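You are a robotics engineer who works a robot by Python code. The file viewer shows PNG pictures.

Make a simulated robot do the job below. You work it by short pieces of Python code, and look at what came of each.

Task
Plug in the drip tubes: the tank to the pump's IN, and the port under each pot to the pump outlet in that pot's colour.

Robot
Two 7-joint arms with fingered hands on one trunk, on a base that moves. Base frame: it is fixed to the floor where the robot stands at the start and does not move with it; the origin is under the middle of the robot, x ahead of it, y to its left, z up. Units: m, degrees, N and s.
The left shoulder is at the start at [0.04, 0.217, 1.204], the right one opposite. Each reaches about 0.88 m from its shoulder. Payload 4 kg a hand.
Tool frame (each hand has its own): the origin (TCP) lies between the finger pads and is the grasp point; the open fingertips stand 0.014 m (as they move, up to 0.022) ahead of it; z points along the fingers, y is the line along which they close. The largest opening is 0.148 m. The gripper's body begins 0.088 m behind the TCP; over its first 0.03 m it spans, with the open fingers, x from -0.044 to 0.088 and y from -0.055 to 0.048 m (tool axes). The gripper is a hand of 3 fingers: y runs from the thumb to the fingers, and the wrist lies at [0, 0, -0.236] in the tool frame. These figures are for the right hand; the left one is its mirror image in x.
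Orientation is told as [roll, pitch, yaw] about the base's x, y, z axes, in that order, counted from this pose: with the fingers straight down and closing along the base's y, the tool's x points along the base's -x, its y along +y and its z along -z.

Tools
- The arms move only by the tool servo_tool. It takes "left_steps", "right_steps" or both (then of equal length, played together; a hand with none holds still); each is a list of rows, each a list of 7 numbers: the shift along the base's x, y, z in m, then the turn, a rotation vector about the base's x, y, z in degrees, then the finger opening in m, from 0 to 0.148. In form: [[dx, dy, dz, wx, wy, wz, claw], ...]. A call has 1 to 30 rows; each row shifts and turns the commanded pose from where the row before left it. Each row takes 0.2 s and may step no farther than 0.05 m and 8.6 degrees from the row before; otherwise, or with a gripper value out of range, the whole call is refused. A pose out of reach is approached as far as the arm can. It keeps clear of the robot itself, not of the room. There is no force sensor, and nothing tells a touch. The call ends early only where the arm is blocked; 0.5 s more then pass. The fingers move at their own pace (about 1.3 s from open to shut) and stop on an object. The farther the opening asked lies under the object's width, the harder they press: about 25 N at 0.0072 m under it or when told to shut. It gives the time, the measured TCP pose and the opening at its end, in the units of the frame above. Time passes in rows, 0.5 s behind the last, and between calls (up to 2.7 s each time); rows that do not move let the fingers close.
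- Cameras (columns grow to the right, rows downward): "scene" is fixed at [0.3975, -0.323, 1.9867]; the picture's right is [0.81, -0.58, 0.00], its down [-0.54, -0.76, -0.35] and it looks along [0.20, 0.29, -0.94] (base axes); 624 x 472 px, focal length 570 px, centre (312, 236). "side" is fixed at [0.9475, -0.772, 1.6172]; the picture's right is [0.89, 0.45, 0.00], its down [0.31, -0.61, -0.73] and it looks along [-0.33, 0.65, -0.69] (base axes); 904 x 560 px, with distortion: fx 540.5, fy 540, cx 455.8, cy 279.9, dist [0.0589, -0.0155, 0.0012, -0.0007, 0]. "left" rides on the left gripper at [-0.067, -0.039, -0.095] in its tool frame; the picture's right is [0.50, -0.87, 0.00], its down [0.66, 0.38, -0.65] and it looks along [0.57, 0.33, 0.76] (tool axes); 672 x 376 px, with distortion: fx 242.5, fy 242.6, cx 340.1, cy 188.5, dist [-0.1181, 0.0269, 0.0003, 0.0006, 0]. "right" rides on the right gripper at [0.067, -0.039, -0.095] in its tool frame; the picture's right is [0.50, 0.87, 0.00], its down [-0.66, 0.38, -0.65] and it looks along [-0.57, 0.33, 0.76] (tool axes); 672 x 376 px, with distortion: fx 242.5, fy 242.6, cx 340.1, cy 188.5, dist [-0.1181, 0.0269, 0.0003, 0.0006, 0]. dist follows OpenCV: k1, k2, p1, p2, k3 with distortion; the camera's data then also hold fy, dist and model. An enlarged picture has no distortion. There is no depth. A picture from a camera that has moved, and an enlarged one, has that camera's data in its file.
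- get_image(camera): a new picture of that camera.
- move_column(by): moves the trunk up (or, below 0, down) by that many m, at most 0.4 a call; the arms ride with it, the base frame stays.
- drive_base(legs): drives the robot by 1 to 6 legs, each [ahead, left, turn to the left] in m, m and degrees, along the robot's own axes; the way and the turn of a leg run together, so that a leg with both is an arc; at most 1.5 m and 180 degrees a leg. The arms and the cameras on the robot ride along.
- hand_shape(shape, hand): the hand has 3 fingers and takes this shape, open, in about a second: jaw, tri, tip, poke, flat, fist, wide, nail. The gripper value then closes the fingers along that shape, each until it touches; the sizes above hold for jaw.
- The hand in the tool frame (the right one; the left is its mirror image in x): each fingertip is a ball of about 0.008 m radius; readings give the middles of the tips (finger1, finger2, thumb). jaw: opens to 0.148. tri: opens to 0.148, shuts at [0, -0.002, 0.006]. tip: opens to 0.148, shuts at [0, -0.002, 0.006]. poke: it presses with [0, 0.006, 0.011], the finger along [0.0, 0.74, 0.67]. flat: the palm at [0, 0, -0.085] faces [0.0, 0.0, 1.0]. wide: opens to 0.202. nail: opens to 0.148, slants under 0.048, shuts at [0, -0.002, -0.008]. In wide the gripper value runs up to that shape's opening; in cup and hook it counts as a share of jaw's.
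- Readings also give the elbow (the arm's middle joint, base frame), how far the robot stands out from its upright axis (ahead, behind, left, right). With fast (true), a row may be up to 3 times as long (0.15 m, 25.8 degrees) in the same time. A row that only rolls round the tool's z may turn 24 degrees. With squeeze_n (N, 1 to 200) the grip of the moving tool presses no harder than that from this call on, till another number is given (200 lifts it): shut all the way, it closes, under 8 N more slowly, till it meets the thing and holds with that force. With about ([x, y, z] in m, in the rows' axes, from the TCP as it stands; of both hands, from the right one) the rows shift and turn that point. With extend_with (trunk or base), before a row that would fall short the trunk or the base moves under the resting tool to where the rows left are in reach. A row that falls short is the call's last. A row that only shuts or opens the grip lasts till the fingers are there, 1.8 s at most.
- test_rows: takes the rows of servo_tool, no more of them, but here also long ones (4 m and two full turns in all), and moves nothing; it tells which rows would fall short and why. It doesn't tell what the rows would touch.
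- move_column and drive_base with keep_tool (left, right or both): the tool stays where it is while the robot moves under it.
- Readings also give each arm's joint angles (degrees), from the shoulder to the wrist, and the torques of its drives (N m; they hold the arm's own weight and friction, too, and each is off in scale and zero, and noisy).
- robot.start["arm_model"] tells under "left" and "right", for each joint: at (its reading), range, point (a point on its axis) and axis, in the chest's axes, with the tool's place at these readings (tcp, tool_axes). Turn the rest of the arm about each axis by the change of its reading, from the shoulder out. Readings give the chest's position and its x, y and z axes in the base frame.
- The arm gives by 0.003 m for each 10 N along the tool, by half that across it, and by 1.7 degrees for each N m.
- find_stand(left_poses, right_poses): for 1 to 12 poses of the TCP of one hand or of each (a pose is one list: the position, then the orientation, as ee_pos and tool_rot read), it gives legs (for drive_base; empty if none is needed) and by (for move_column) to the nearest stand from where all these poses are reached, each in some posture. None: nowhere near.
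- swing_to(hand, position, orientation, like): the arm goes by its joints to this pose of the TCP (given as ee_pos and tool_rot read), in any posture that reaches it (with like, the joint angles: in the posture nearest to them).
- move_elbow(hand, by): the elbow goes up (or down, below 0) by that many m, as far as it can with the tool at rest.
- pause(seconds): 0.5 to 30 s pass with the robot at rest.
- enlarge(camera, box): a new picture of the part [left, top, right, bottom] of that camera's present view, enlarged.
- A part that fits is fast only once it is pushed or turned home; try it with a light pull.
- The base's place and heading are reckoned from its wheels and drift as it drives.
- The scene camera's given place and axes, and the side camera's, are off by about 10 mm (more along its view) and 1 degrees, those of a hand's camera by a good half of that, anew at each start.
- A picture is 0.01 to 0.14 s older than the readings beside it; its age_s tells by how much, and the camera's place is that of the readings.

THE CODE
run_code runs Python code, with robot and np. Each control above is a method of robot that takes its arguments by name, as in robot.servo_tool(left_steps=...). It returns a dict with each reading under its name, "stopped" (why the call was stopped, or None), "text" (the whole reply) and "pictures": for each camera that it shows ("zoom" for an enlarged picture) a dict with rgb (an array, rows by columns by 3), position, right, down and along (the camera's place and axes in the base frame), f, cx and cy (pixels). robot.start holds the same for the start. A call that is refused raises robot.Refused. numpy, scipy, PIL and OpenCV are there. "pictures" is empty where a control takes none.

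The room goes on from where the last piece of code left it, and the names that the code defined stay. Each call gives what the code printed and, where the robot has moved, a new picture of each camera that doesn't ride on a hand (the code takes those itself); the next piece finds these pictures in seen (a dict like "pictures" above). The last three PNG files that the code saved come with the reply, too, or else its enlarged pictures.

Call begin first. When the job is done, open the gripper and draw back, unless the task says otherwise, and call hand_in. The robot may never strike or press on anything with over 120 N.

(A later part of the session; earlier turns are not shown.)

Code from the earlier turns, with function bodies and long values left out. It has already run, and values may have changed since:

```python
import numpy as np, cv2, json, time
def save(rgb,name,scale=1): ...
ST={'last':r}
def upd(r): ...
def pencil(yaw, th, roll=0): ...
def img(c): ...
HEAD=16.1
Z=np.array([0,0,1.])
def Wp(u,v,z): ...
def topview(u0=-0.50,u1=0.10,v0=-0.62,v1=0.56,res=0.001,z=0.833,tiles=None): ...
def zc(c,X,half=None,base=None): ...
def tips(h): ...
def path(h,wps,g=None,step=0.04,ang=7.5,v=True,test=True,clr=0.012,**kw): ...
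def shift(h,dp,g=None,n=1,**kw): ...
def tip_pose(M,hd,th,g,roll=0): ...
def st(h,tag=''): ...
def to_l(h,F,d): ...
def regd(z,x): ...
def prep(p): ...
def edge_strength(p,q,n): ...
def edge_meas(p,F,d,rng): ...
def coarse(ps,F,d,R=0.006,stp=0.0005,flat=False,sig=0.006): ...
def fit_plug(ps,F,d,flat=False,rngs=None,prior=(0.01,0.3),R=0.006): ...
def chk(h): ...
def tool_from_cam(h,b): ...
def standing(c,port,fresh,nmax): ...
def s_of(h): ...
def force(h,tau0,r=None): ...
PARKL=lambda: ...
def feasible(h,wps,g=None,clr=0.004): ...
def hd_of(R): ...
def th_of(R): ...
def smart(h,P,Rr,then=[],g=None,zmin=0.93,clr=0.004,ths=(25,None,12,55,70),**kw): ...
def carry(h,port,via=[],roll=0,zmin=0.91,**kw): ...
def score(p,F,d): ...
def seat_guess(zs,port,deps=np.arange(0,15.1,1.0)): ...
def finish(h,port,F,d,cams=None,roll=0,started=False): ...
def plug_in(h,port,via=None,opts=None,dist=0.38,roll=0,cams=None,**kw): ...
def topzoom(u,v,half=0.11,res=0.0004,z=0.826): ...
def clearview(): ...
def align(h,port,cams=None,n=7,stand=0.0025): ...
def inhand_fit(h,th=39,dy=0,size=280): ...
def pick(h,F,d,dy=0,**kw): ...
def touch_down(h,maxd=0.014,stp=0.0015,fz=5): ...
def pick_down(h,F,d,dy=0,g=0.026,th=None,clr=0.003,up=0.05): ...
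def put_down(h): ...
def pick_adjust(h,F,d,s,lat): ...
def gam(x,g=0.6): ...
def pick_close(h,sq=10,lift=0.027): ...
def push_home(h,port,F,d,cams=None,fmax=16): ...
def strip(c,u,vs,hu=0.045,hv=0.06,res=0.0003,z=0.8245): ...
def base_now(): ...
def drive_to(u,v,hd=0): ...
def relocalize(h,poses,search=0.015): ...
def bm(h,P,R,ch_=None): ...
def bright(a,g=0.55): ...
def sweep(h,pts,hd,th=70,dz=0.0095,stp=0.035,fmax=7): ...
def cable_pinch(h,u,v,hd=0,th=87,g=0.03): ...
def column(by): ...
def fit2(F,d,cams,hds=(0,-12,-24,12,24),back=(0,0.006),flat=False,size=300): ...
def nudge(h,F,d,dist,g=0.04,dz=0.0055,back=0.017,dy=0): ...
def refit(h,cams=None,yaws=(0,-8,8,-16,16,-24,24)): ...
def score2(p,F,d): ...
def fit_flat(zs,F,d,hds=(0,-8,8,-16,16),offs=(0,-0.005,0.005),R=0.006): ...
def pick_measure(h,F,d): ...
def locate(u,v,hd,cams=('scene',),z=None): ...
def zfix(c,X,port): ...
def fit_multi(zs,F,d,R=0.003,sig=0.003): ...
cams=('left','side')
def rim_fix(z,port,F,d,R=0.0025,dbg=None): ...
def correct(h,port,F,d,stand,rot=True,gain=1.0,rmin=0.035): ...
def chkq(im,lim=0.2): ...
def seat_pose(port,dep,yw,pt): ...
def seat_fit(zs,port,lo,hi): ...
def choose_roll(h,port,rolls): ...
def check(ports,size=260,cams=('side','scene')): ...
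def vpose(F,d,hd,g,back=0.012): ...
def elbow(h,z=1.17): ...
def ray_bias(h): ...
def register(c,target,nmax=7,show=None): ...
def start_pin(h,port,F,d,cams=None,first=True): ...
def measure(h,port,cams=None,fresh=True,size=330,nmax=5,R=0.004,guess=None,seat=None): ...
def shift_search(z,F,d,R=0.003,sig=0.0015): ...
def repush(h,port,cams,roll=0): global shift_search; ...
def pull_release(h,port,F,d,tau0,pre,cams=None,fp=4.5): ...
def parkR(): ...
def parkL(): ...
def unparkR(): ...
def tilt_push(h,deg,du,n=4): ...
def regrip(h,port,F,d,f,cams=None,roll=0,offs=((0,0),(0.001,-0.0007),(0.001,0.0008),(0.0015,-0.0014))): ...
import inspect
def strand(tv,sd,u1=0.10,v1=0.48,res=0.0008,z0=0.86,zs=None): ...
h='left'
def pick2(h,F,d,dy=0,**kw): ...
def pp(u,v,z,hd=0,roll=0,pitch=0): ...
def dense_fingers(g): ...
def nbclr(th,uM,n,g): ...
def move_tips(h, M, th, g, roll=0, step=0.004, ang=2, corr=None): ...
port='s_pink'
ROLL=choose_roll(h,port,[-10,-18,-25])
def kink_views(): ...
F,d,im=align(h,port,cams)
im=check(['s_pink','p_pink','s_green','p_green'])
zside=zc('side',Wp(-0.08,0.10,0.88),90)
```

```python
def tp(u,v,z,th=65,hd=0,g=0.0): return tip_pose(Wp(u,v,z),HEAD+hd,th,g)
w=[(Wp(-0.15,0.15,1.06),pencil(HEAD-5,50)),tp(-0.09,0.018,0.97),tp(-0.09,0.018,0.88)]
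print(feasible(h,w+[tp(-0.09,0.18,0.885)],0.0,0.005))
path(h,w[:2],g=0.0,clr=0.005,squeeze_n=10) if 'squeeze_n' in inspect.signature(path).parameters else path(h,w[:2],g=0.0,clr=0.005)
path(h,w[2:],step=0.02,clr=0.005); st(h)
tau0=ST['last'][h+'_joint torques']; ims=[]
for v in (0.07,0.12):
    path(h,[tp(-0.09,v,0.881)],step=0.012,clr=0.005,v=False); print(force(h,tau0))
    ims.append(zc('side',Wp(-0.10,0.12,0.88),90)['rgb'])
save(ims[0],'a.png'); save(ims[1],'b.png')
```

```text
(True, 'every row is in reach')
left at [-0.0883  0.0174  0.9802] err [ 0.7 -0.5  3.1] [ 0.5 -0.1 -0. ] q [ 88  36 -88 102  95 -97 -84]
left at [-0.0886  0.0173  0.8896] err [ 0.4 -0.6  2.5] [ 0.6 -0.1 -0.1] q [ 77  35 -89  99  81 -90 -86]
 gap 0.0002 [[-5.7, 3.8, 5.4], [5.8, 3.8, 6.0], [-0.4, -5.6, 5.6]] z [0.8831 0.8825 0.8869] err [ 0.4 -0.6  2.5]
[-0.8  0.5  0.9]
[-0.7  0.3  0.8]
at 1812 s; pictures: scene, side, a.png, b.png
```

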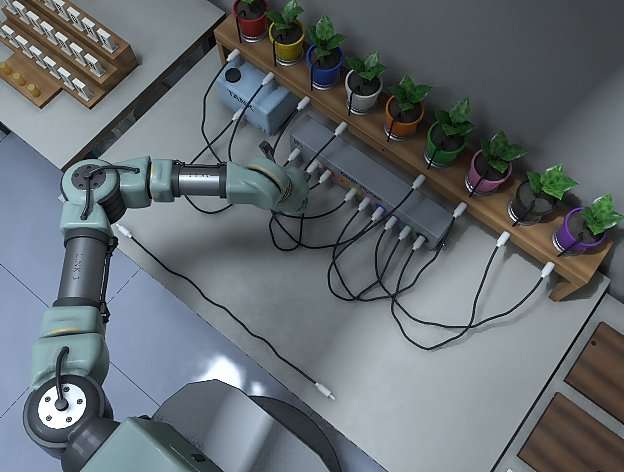

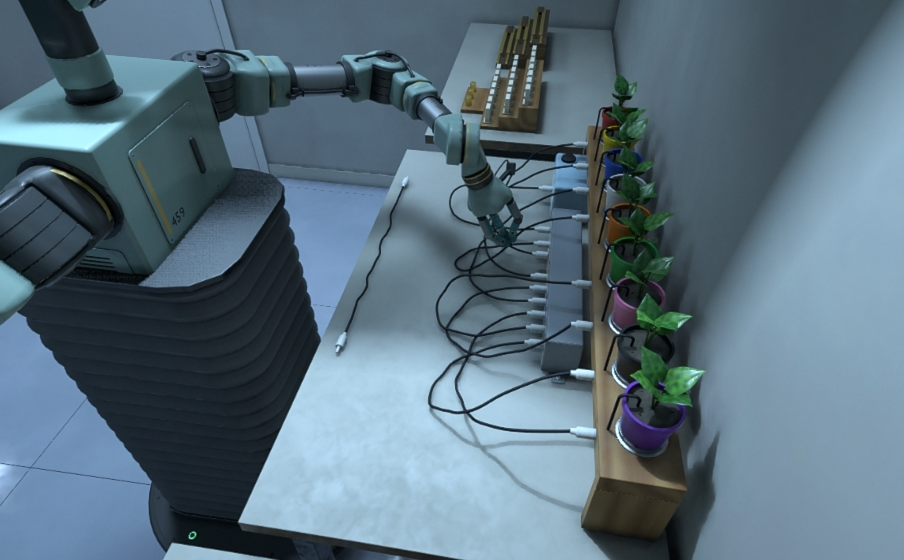

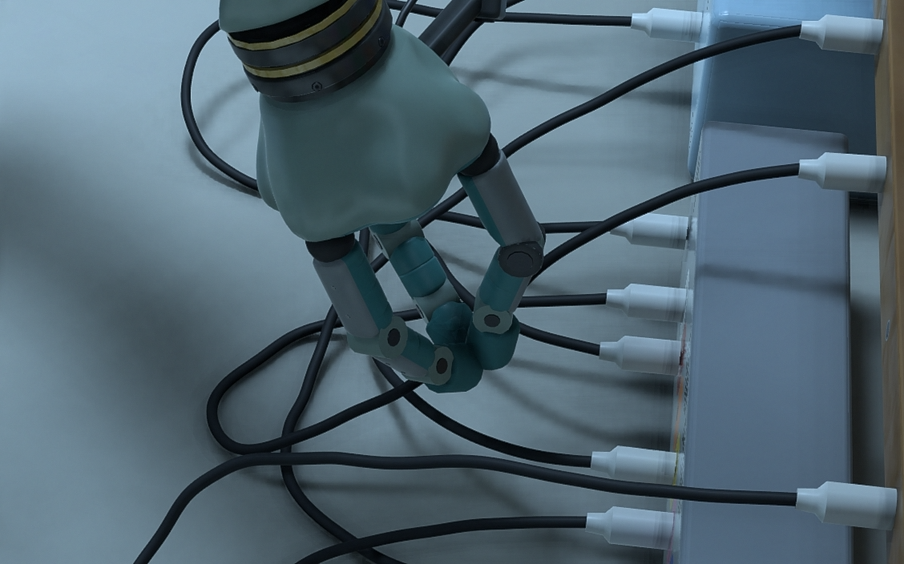

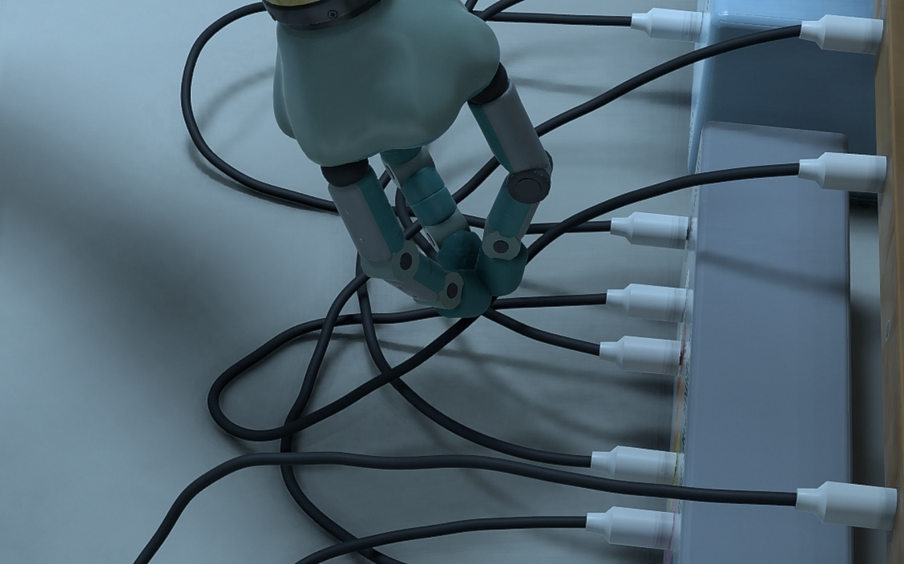

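```python
path(h,[tp(-0.09,0.125,0.97),(Wp(-0.15,0.28,1.08),pencil(HEAD-5,50))],g=0.026,step=0.025,clr=0.005)
tv=topview(-0.30,0.10,-0.15,0.33,res=0.0006,z=0.86); save(tv,'a.png')
zside=zc('side',Wp(-0.08,0.10,0.88),90); save(zside['rgb'],'c.png')
```

```text
left at [-0.1483  0.2817  1.0844] err [1.2 2.1 4.4] [ 0.4 -0.   0.2] q [  86   78  -73  111   97  -79 -128]
at 1815 s; pictures: scene, side, a.png, c.png
```

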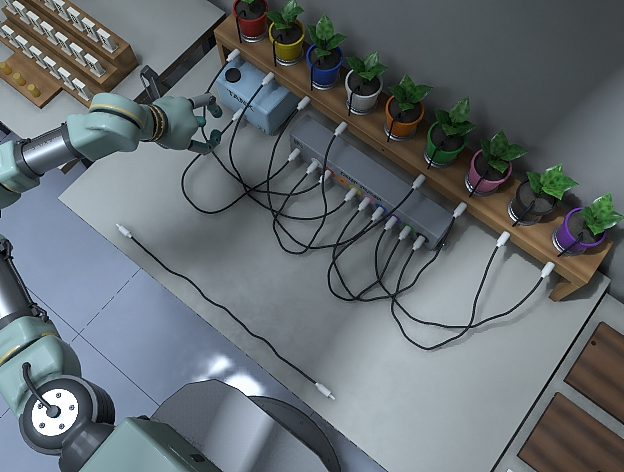

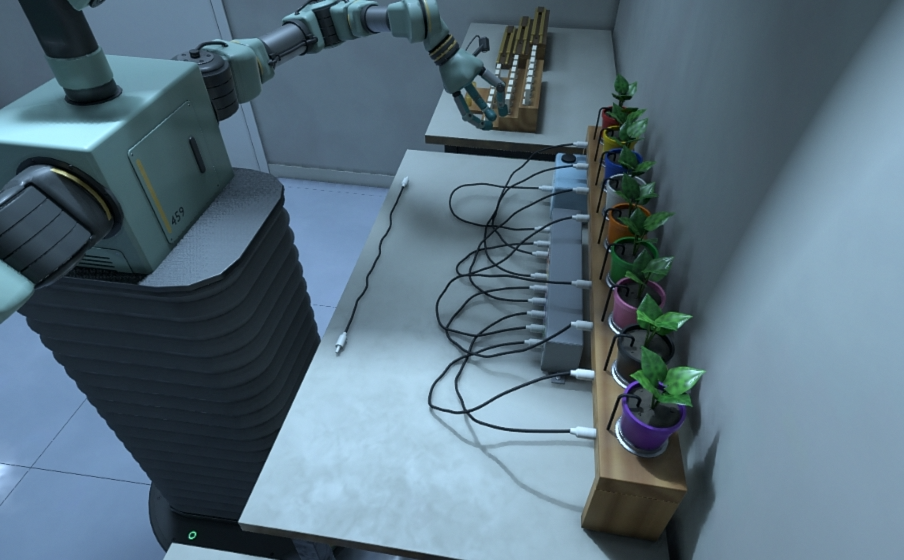

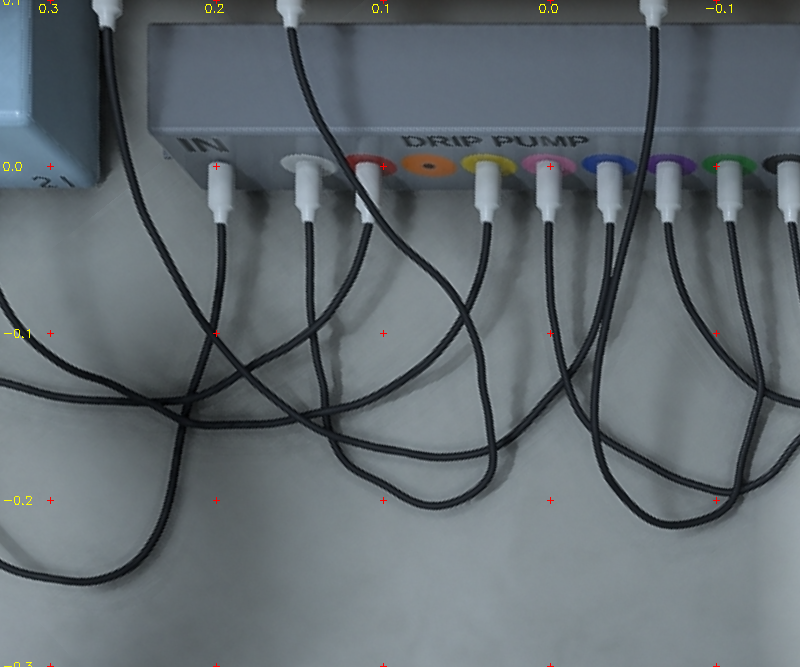

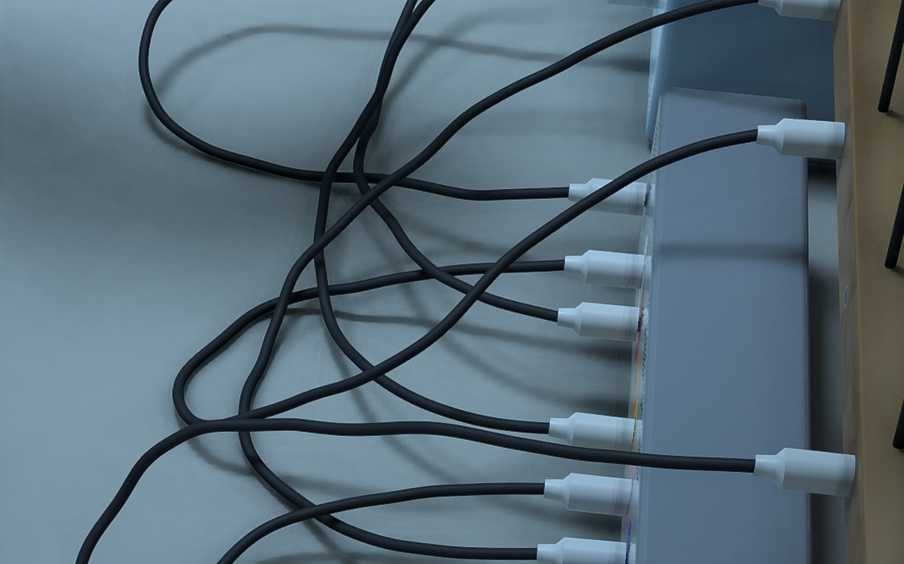

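```python
SW=strand([(292,30),(305,90),(335,155),(375,215),(410,255),(445,285),(470,320),(482,365),(490,420),(490,470),(470,497),(435,506),(395,488),(345,463)],[(757,134),(680,152),(620,183),(560,222),(510,255),(470,300),(430,335),(380,365),(320,388),(250,416),(200,421),(179,390),(200,355),(250,315),(300,292)],u1=0.10,v1=0.33,res=0.0006)
print(SW.round(3))
```

```text
[[ 0.036  0.124  0.955]
 [ 0.007  0.119  0.946]
 [-0.022  0.108  0.929]
 [-0.05   0.09   0.914]
 [-0.068  0.073  0.9  ]
 [-0.083  0.055  0.893]
 [-0.1    0.042  0.884]
 [-0.122  0.038  0.871]
 [-0.15   0.038  0.853]
 [-0.177  0.041  0.839]
 [-0.194  0.052  0.842]
 [-0.194  0.079  0.822]
 [-0.184  0.102  0.826]
 [-0.168  0.134  0.822]]
at 1815 s; pictures: none, as the robot has not moved
```

```python
def ring(u,v,z,hd,th=87):
    Rr=pencil(HEAD+hd,th); return Wp(u,v,z)-Rr@np.array([0,0,0.006]),Rr
w=[ring(-0.11,0.15,1.02,-25,70),ring(-0.083,0.056,0.95,-48),ring(-0.083,0.056,0.881,-48)]
w2=[ring(-0.095,0.095,0.908,-70),ring(-0.10,0.14,0.912,-90),ring(-0.10,0.185,0.90,-105)]
print(feasible(h,w+w2,0.03,0.005))
path(h,w[:2],g=0.03,clr=0.005); path(h,w[2:],g=0.03,step=0.02,clr=0.005); st(h)
save(zc('side',Wp(-0.08,0.06,0.89),70)['rgb'],'a.png'); save(img(h)['rgb'],'b.png')
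```

```text
(False, 'left hand would fall short: row 16, 17, 18, 19 (row 16: joint 6, 7 at its end (1 is at the shoulder); short by 0.01 m and 4.0 degr')
left at [-0.0847  0.0588  0.9592] err [-2.1  2.   3.2] [ 0.1 -0.6  0.1] q [  86   32  -85   75  121 -108 -152]
left at [-0.0835  0.0567  0.89  ] err [-0.4  0.3  3. ] [ 0.1 -0.2  0.2] q [  79   31  -84   72  112 -101 -156]
 gap 0.0314 [[-20.0, 11.2, 6.5], [19.5, 11.9, 6.3], [0.0, -22.5, 5.4]] z [0.883  0.883  0.8858] err [-0.4  0.3  3. ]
at 1818 s; pictures: scene, side, a.png, b.png
```

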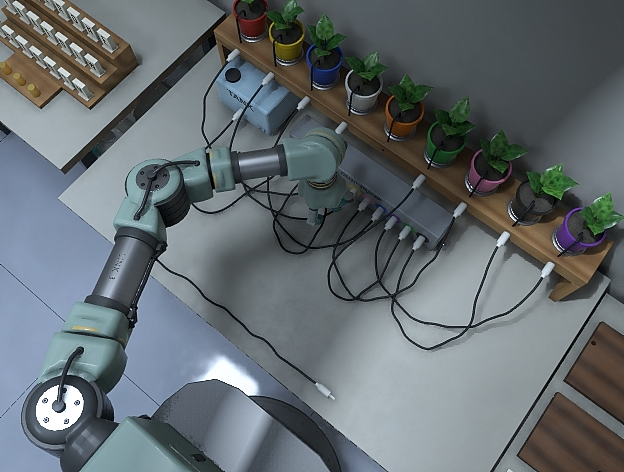

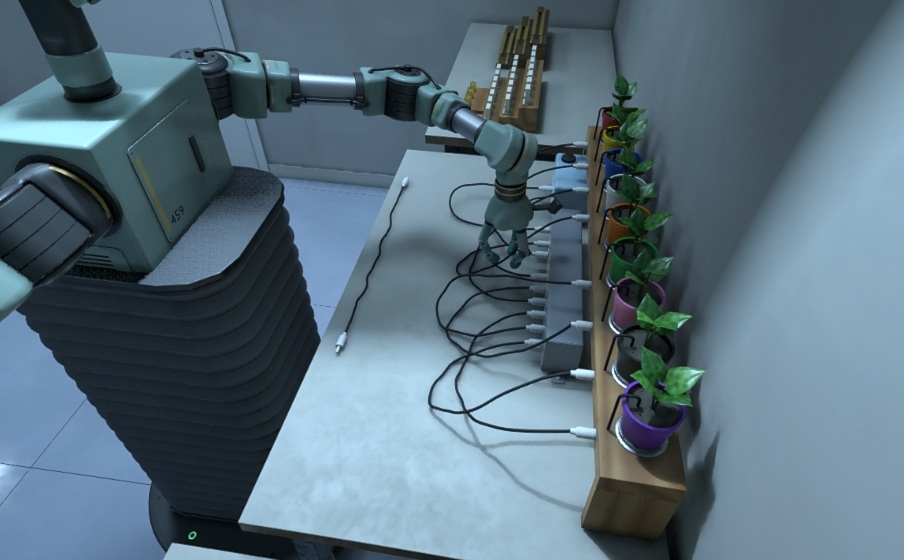

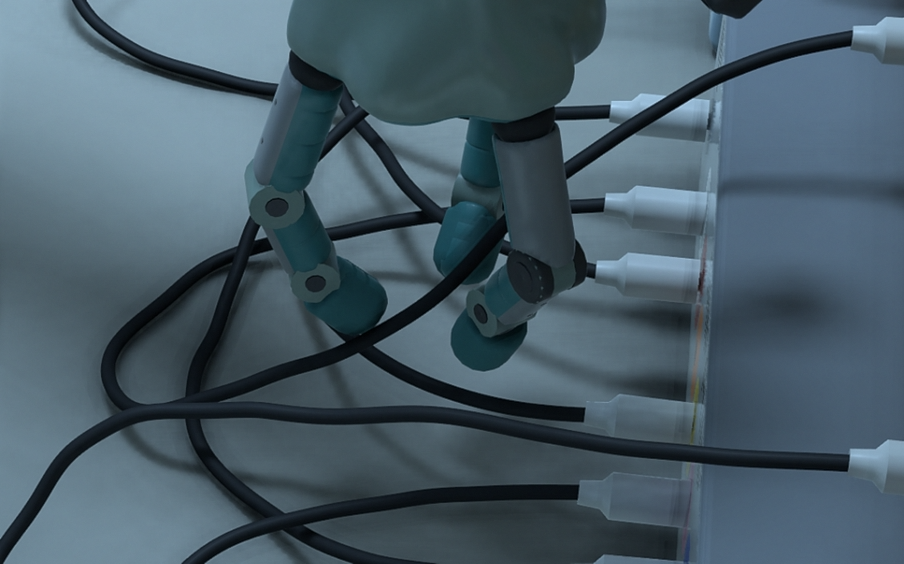

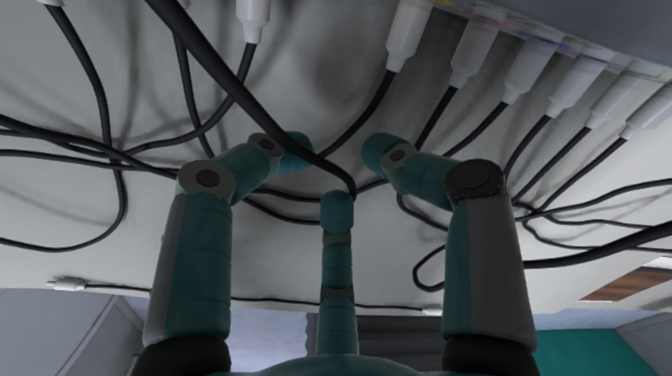

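```python
shift(h,-0.007*Z,n=2)
shift(h,0*Z,g=0.0,squeeze_n=3); upd(robot.pause(seconds=1.0)); st(h)
save(zc('side',Wp(-0.08,0.06,0.89),70)['rgb'],'a.png')
w2=[ring(-0.09,0.085,0.90,-42),ring(-0.095,0.125,0.908,-35)]
print(feasible(h,w2+[ring(-0.095,0.185,0.895,-28)],0.0,0.005))
tau0=ST['last'][h+'_joint torques']
path(h,w2,step=0.01,clr=0.005); print(force(h,tau0)); st(h)
save(zc('side',Wp(-0.10,0.12,0.89),90)['rgb'],'b.png'); save(img(h)['rgb'],'c.png')
```

```text
gap 0.0 [[-4.0, 2.3, 7.1], [7.4, 5.8, 7.2], [-0.3, -8.2, 6.7]] z [0.8765 0.8762 0.8775] err [0.9 0.5 3.7]
(True, 'every row is in reach')
left at [-0.0955  0.1256  0.9169] err [-0.4  0.3  2.9] [ 0.2 -0.3  0.1] q [  84   40  -87   76  117 -102 -147]
[0.1 0.4 2.2]
 gap 0.0 [[-3.5, 3.1, 7.0], [7.4, 5.8, 7.2], [-0.3, -8.2, 6.7]] z [0.9098 0.9093 0.9107] err [-0.4  0.3  2.9]
at 1824 s; pictures: scene, side, a.png, b.png, c.png
```

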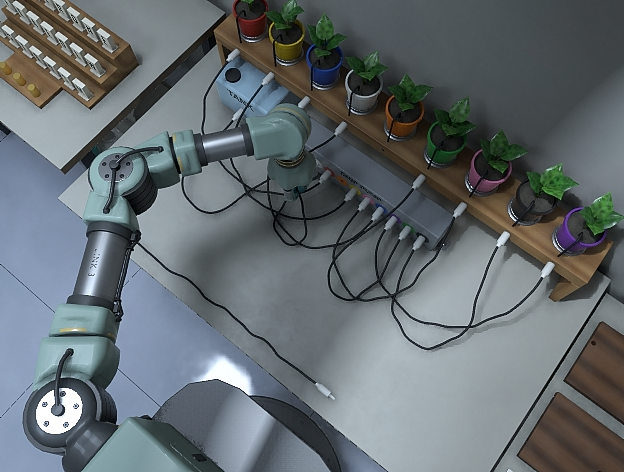

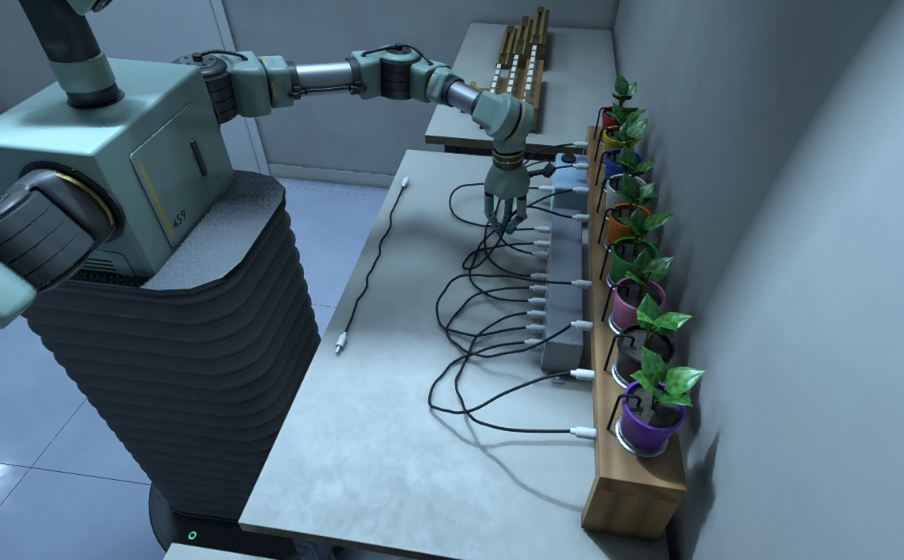

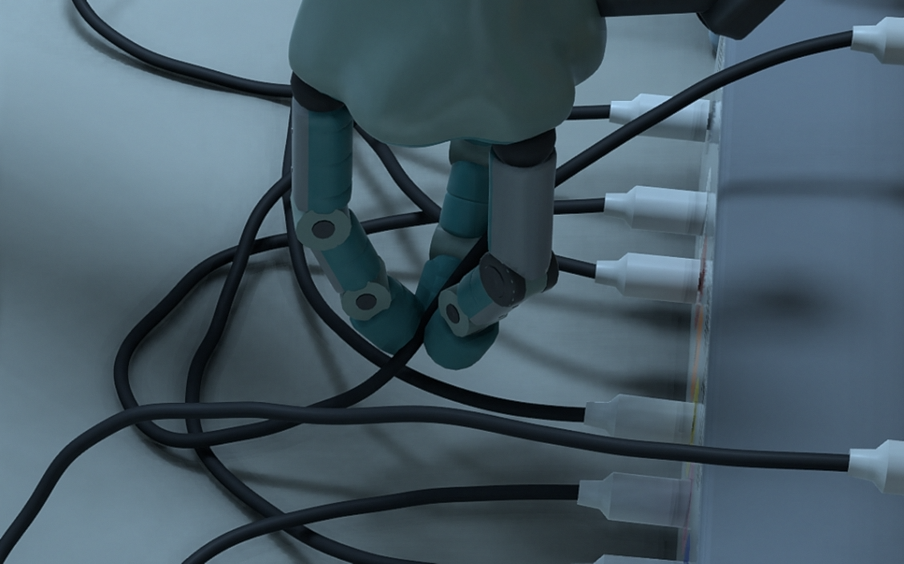

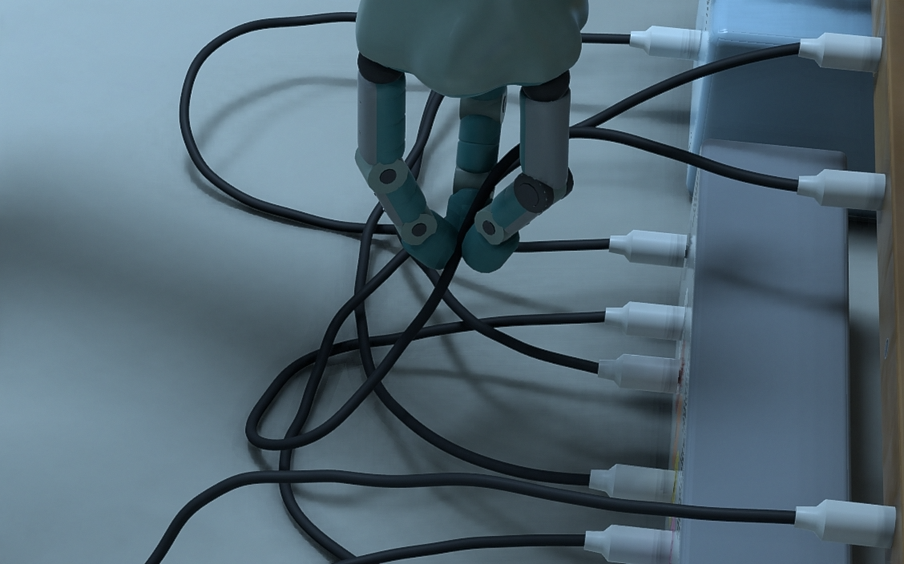

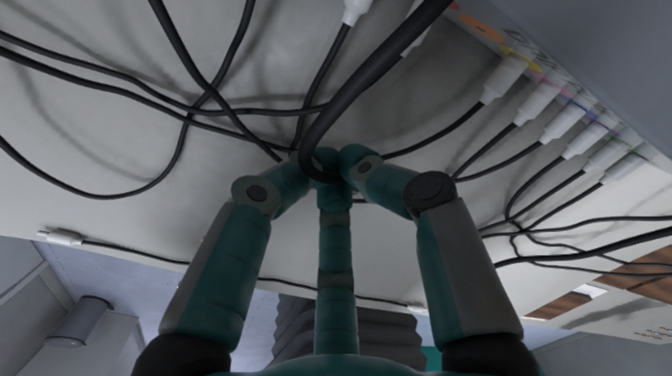

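```python
shift(h,0*Z,g=0.007); upd(robot.pause(seconds=0.5)); st(h)
for hd in (-55,-45,-35):
    w2=[ring(-0.115,0.15,0.905,hd),ring(-0.135,0.20,0.89,hd)]
    ok,m=feasible(h,w2,0.007,0.005); print(hd,ok,m)
    if ok: break
path(h,w2[:1],step=0.01,clr=0.005); print(force(h,tau0)); st(h)
save(zc('side',Wp(-0.10,0.12,0.89),90)['rgb'],'a.png')
path(h,w2[1:],step=0.01,clr=0.005); print(force(h,tau0)); st(h)
save(zc('side',Wp(-0.10,0.12,0.89),90)['rgb'],'b.png'); save(img(h)['rgb'],'c.png')
```

```text
gap 0.008 [[-8.9, 6.2, 6.1], [9.6, 6.0, 5.8], [-0.2, -12.3, 5.7]] z [0.9107 0.911  0.9121] err [-0.3  0.2  3.1]
-55 True every row is in reach
left at [-0.1139  0.1506  0.9151] err [1.1 0.7 4.1] [ 0.2 -0.2 -0. ] q [  81   44  -83   80  117 -104 -167]
[-0.9  0.8  1. ]
 gap 0.0074 [[-9.6, 6.0, 5.8], [9.6, 6.0, 5.8], [-1.0, -10.9, 6.6]] z [0.909  0.9089 0.9091] err [1.1 0.7 4.1]
left at [-0.1341  0.1991  0.9002] err [ 1.4 -0.8  4.2] [ 0.2 -0.1 -0. ] q [  76   50  -79   82  115 -104 -172]
[-0.4  1.3  0.7]
 gap 0.0074 [[-9.6, 6.0, 5.8], [9.6, 6.0, 5.8], [-1.0, -10.9, 6.6]] z [0.8941 0.8941 0.8942] err [ 1.4 -0.8  4.2]
at 1829 s; pictures: scene, side, a.png, b.png, c.png
```

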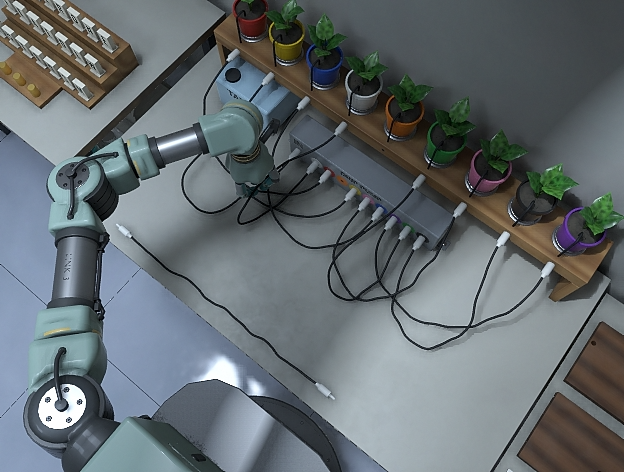

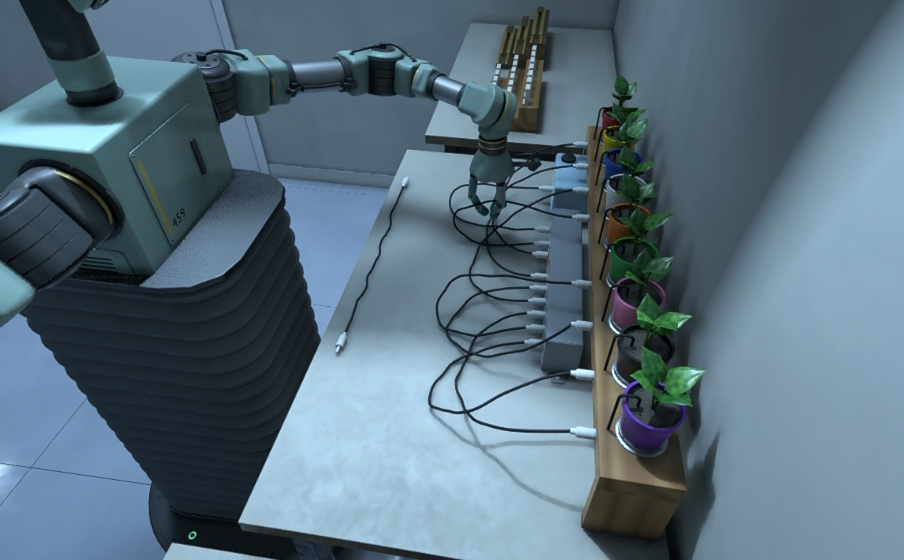

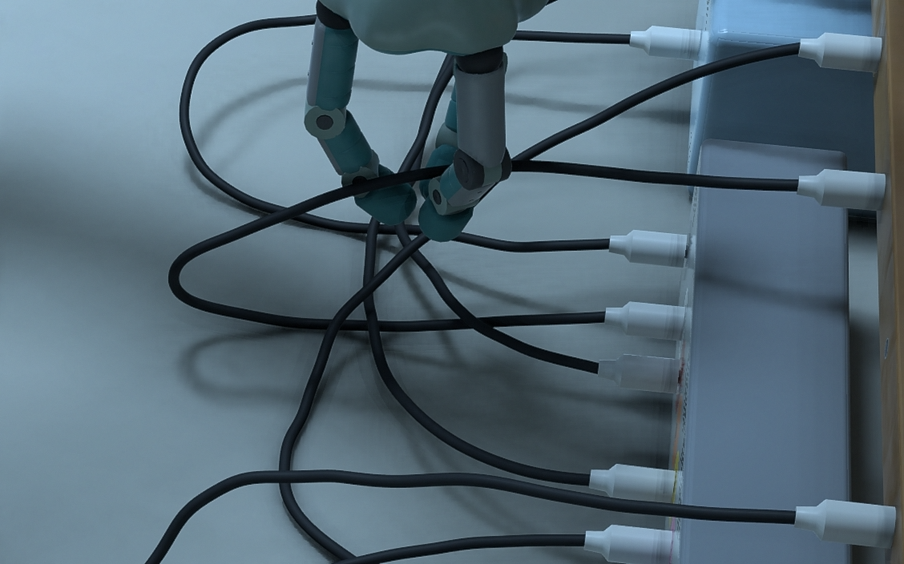

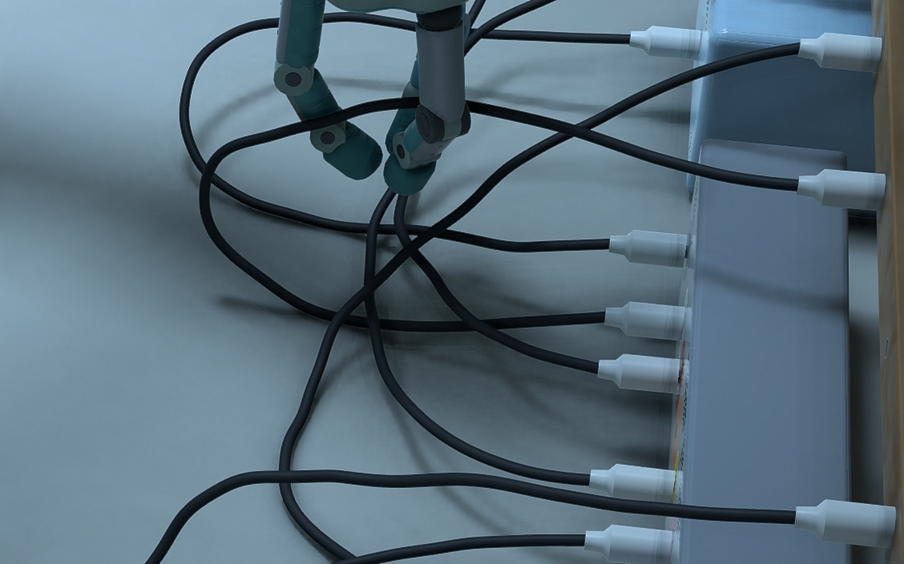

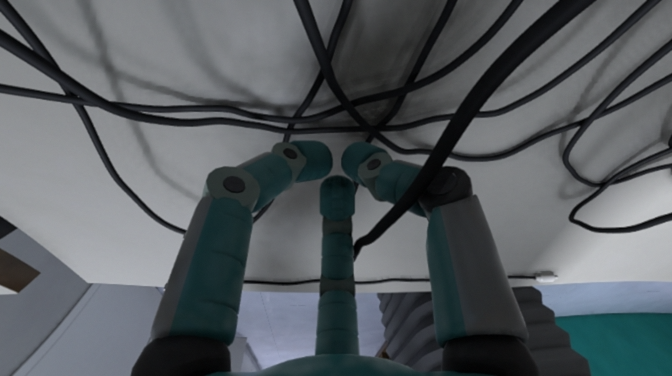

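```python
w2=[ring(-0.14,0.255,0.885,-48)]
print(feasible(h,w2,0.007,0.005))
path(h,w2,step=0.01,clr=0.005); print(force(h,tau0)); st(h)
save(zc('side',Wp(-0.10,0.18,0.89),90)['rgb'],'b.png'); save(img(h)['rgb'],'c.png')
```

```text
(True, 'every row is in reach')
left at [-0.1401  0.2573  0.8949] err [-0.5  2.   3.9] [ 0.1 -0.1  0.2] q [  70   53  -70   78  113 -108 -172]
[-2.9  2.2  0.9]
 gap 0.0074 [[-9.6, 6.0, 5.8], [9.6, 6.0, 5.8], [-1.0, -10.9, 6.6]] z [0.8888 0.8888 0.8889] err [-0.5  2.   3.9]
at 1831 s; pictures: scene, side, b.png, c.png
```

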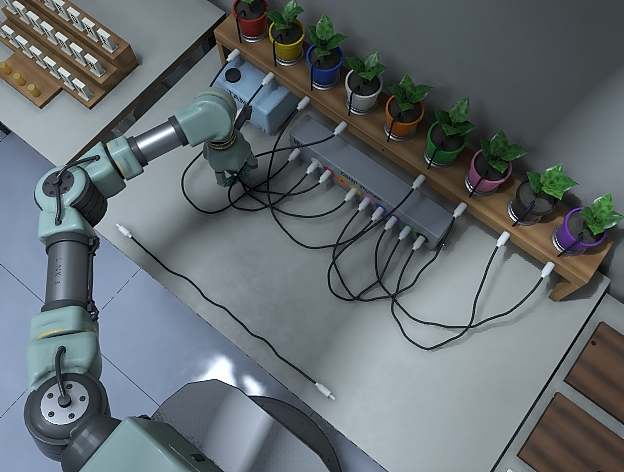

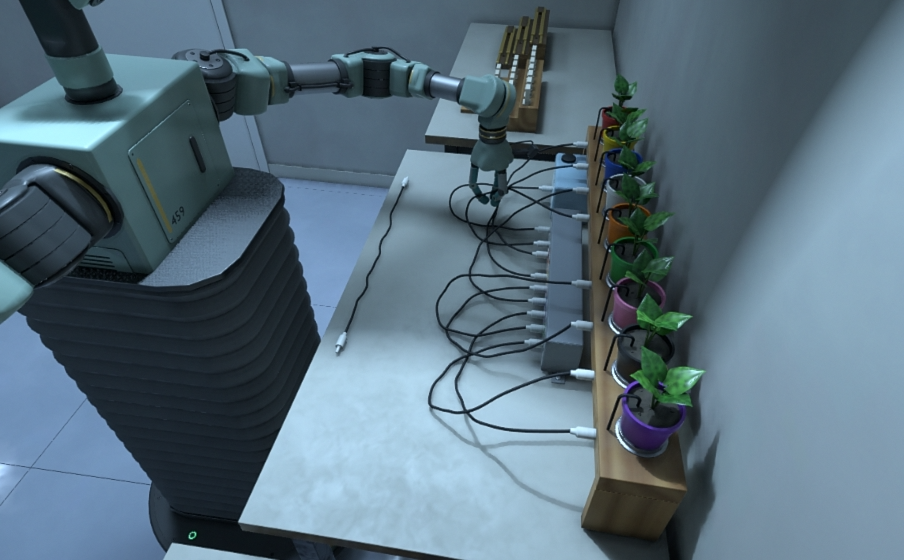

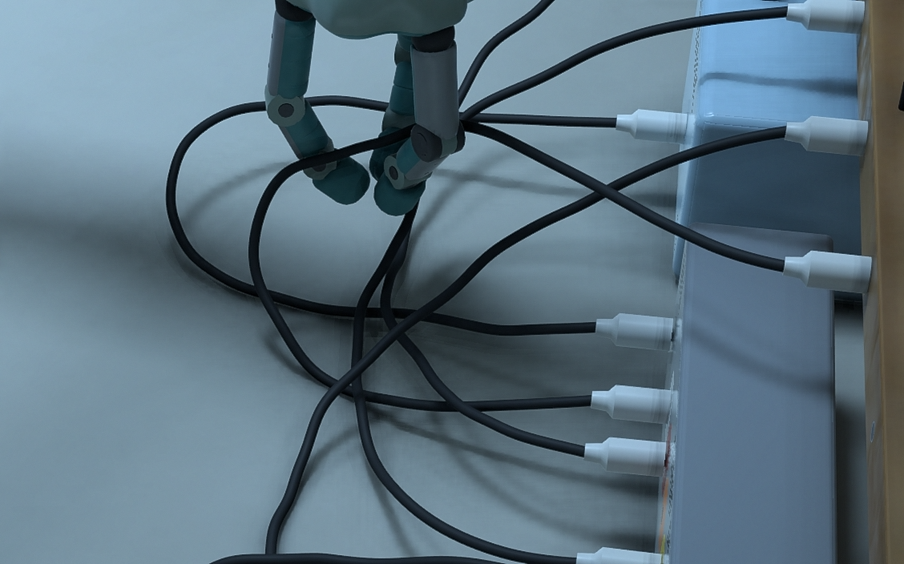

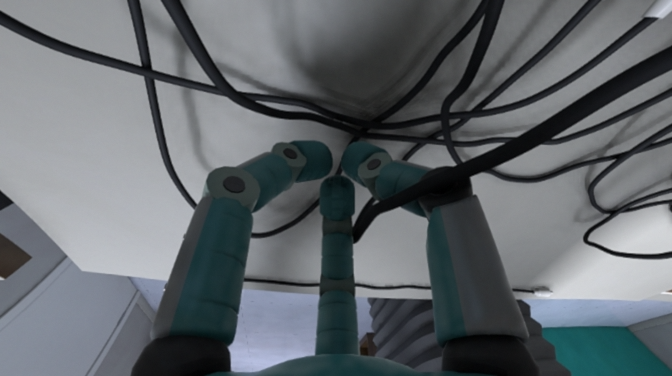

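```python
shift(h,0*Z,g=0.03); ims=[]
for (u,v,z_) in ((-0.135,0.19,0.895),(-0.125,0.14,0.905),(-0.12,0.10,0.905)):
    path(h,[ring(u,v,z_,-50)],step=0.008,clr=0.005,v=False); upd(robot.pause(seconds=0.5))
    ims.append(np.hstack([cv2.resize(zc('side',Wp(-0.10,0.12,0.89),90)['rgb'],(603,376)),img(h)['rgb']]))
save(np.vstack(ims),'a.png')
```

```text
at 1840 s; pictures: scene, side, a.png
```

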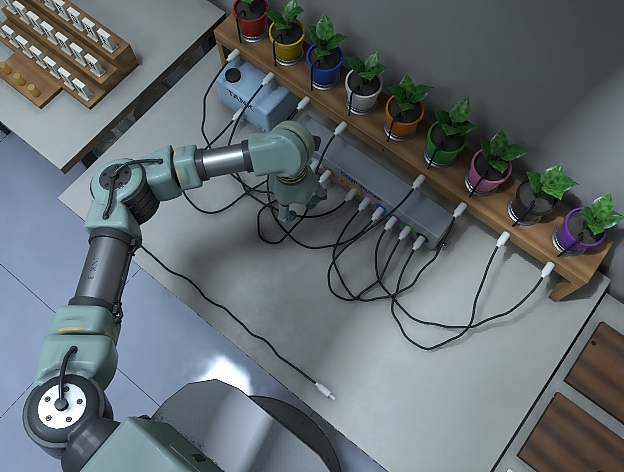

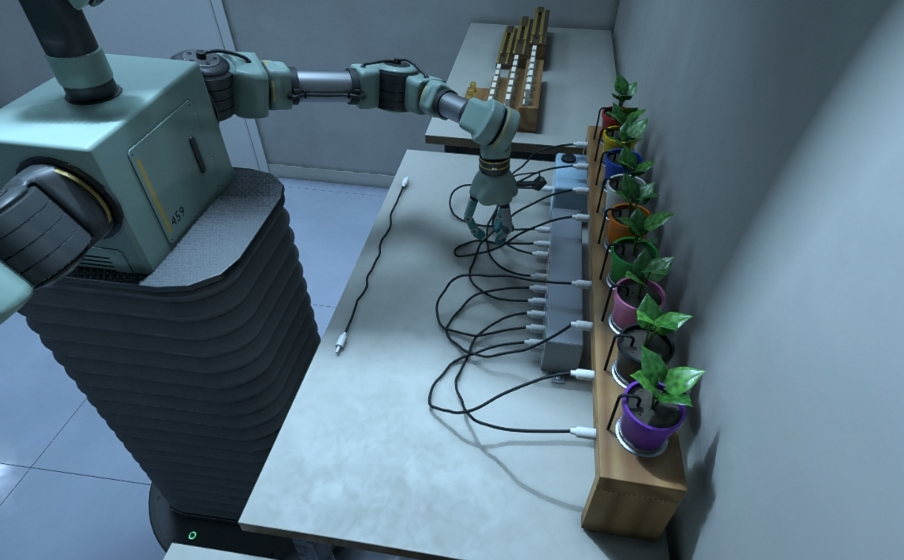

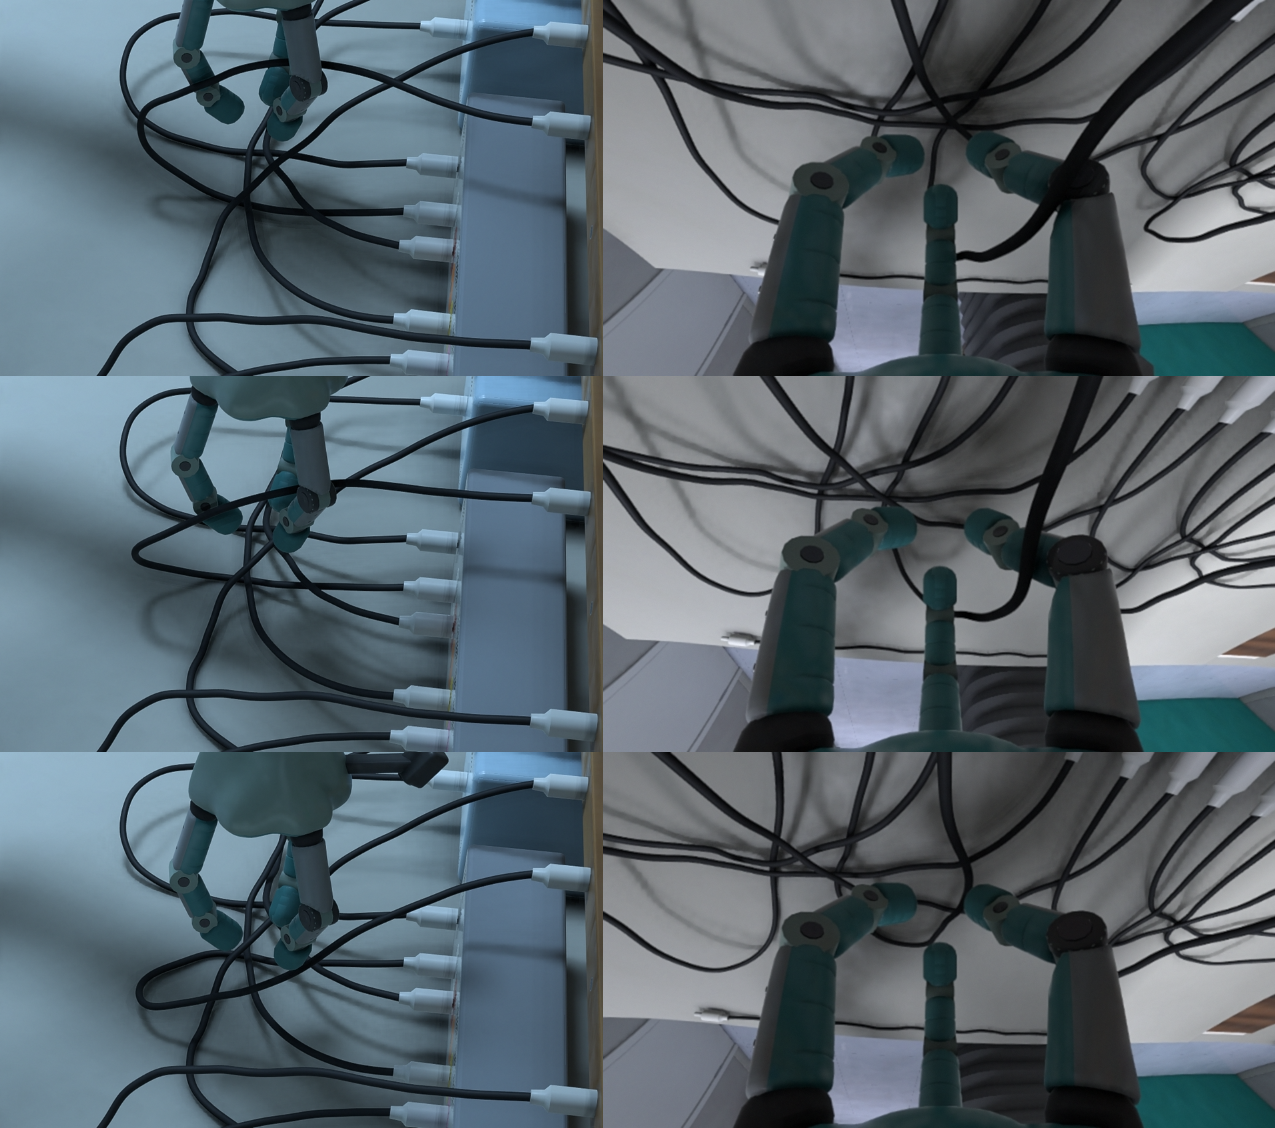

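```python
path(h,[ring(-0.12,0.10,0.99,-45),(Wp(-0.15,0.28,1.08),pencil(HEAD-5,50))],g=0.026,step=0.025,clr=0.005)
im=check(['s_white','p_white','p_red','p_yellow','p_blue','s_blue','s_yellow']); save(im,'b.png')
tv=topview(-0.30,0.10,-0.15,0.33,res=0.0006,z=0.86); save(tv,'a.png')
zside=zc('side',Wp(-0.08,0.10,0.88),90); save(zside['rgb'],'c.png')
```

```text
left at [-0.1498  0.2788  1.0829] err [ 0.5 -1.1  2.9] [-0.1 -0.1  0.2] q [  75   77  -60  111   97  -82 -128]
s_white [14.  -0.7  0. ] fit [13.99  0.17  0.23] [0.59 0.43]
p_white [14.6 -0.7  2. ] fit [14.28  0.19 -0.43] [0.51 0.47]
p_red [13.6 -0.7  2. ] fit [13.46  0.01 -0.19] [0.54 0.41]
p_yellow [14.2 -0.8 -0.7] fit [14.08 -0.12  0.01] [0.55 0.39]
p_blue [14.   1.5  2. ] fit [13.82  0.12  0.16] [0.58 0.42]
s_blue [14.  -0.7  0. ] fit [14.13  0.19  0.17] [0.47 0.36]
s_yellow [13.8  1.5  0. ] fit [14.02  0.42  0.01] [0.63 0.41]
at 1843 s; pictures: scene, side, b.png, a.png, c.png
```

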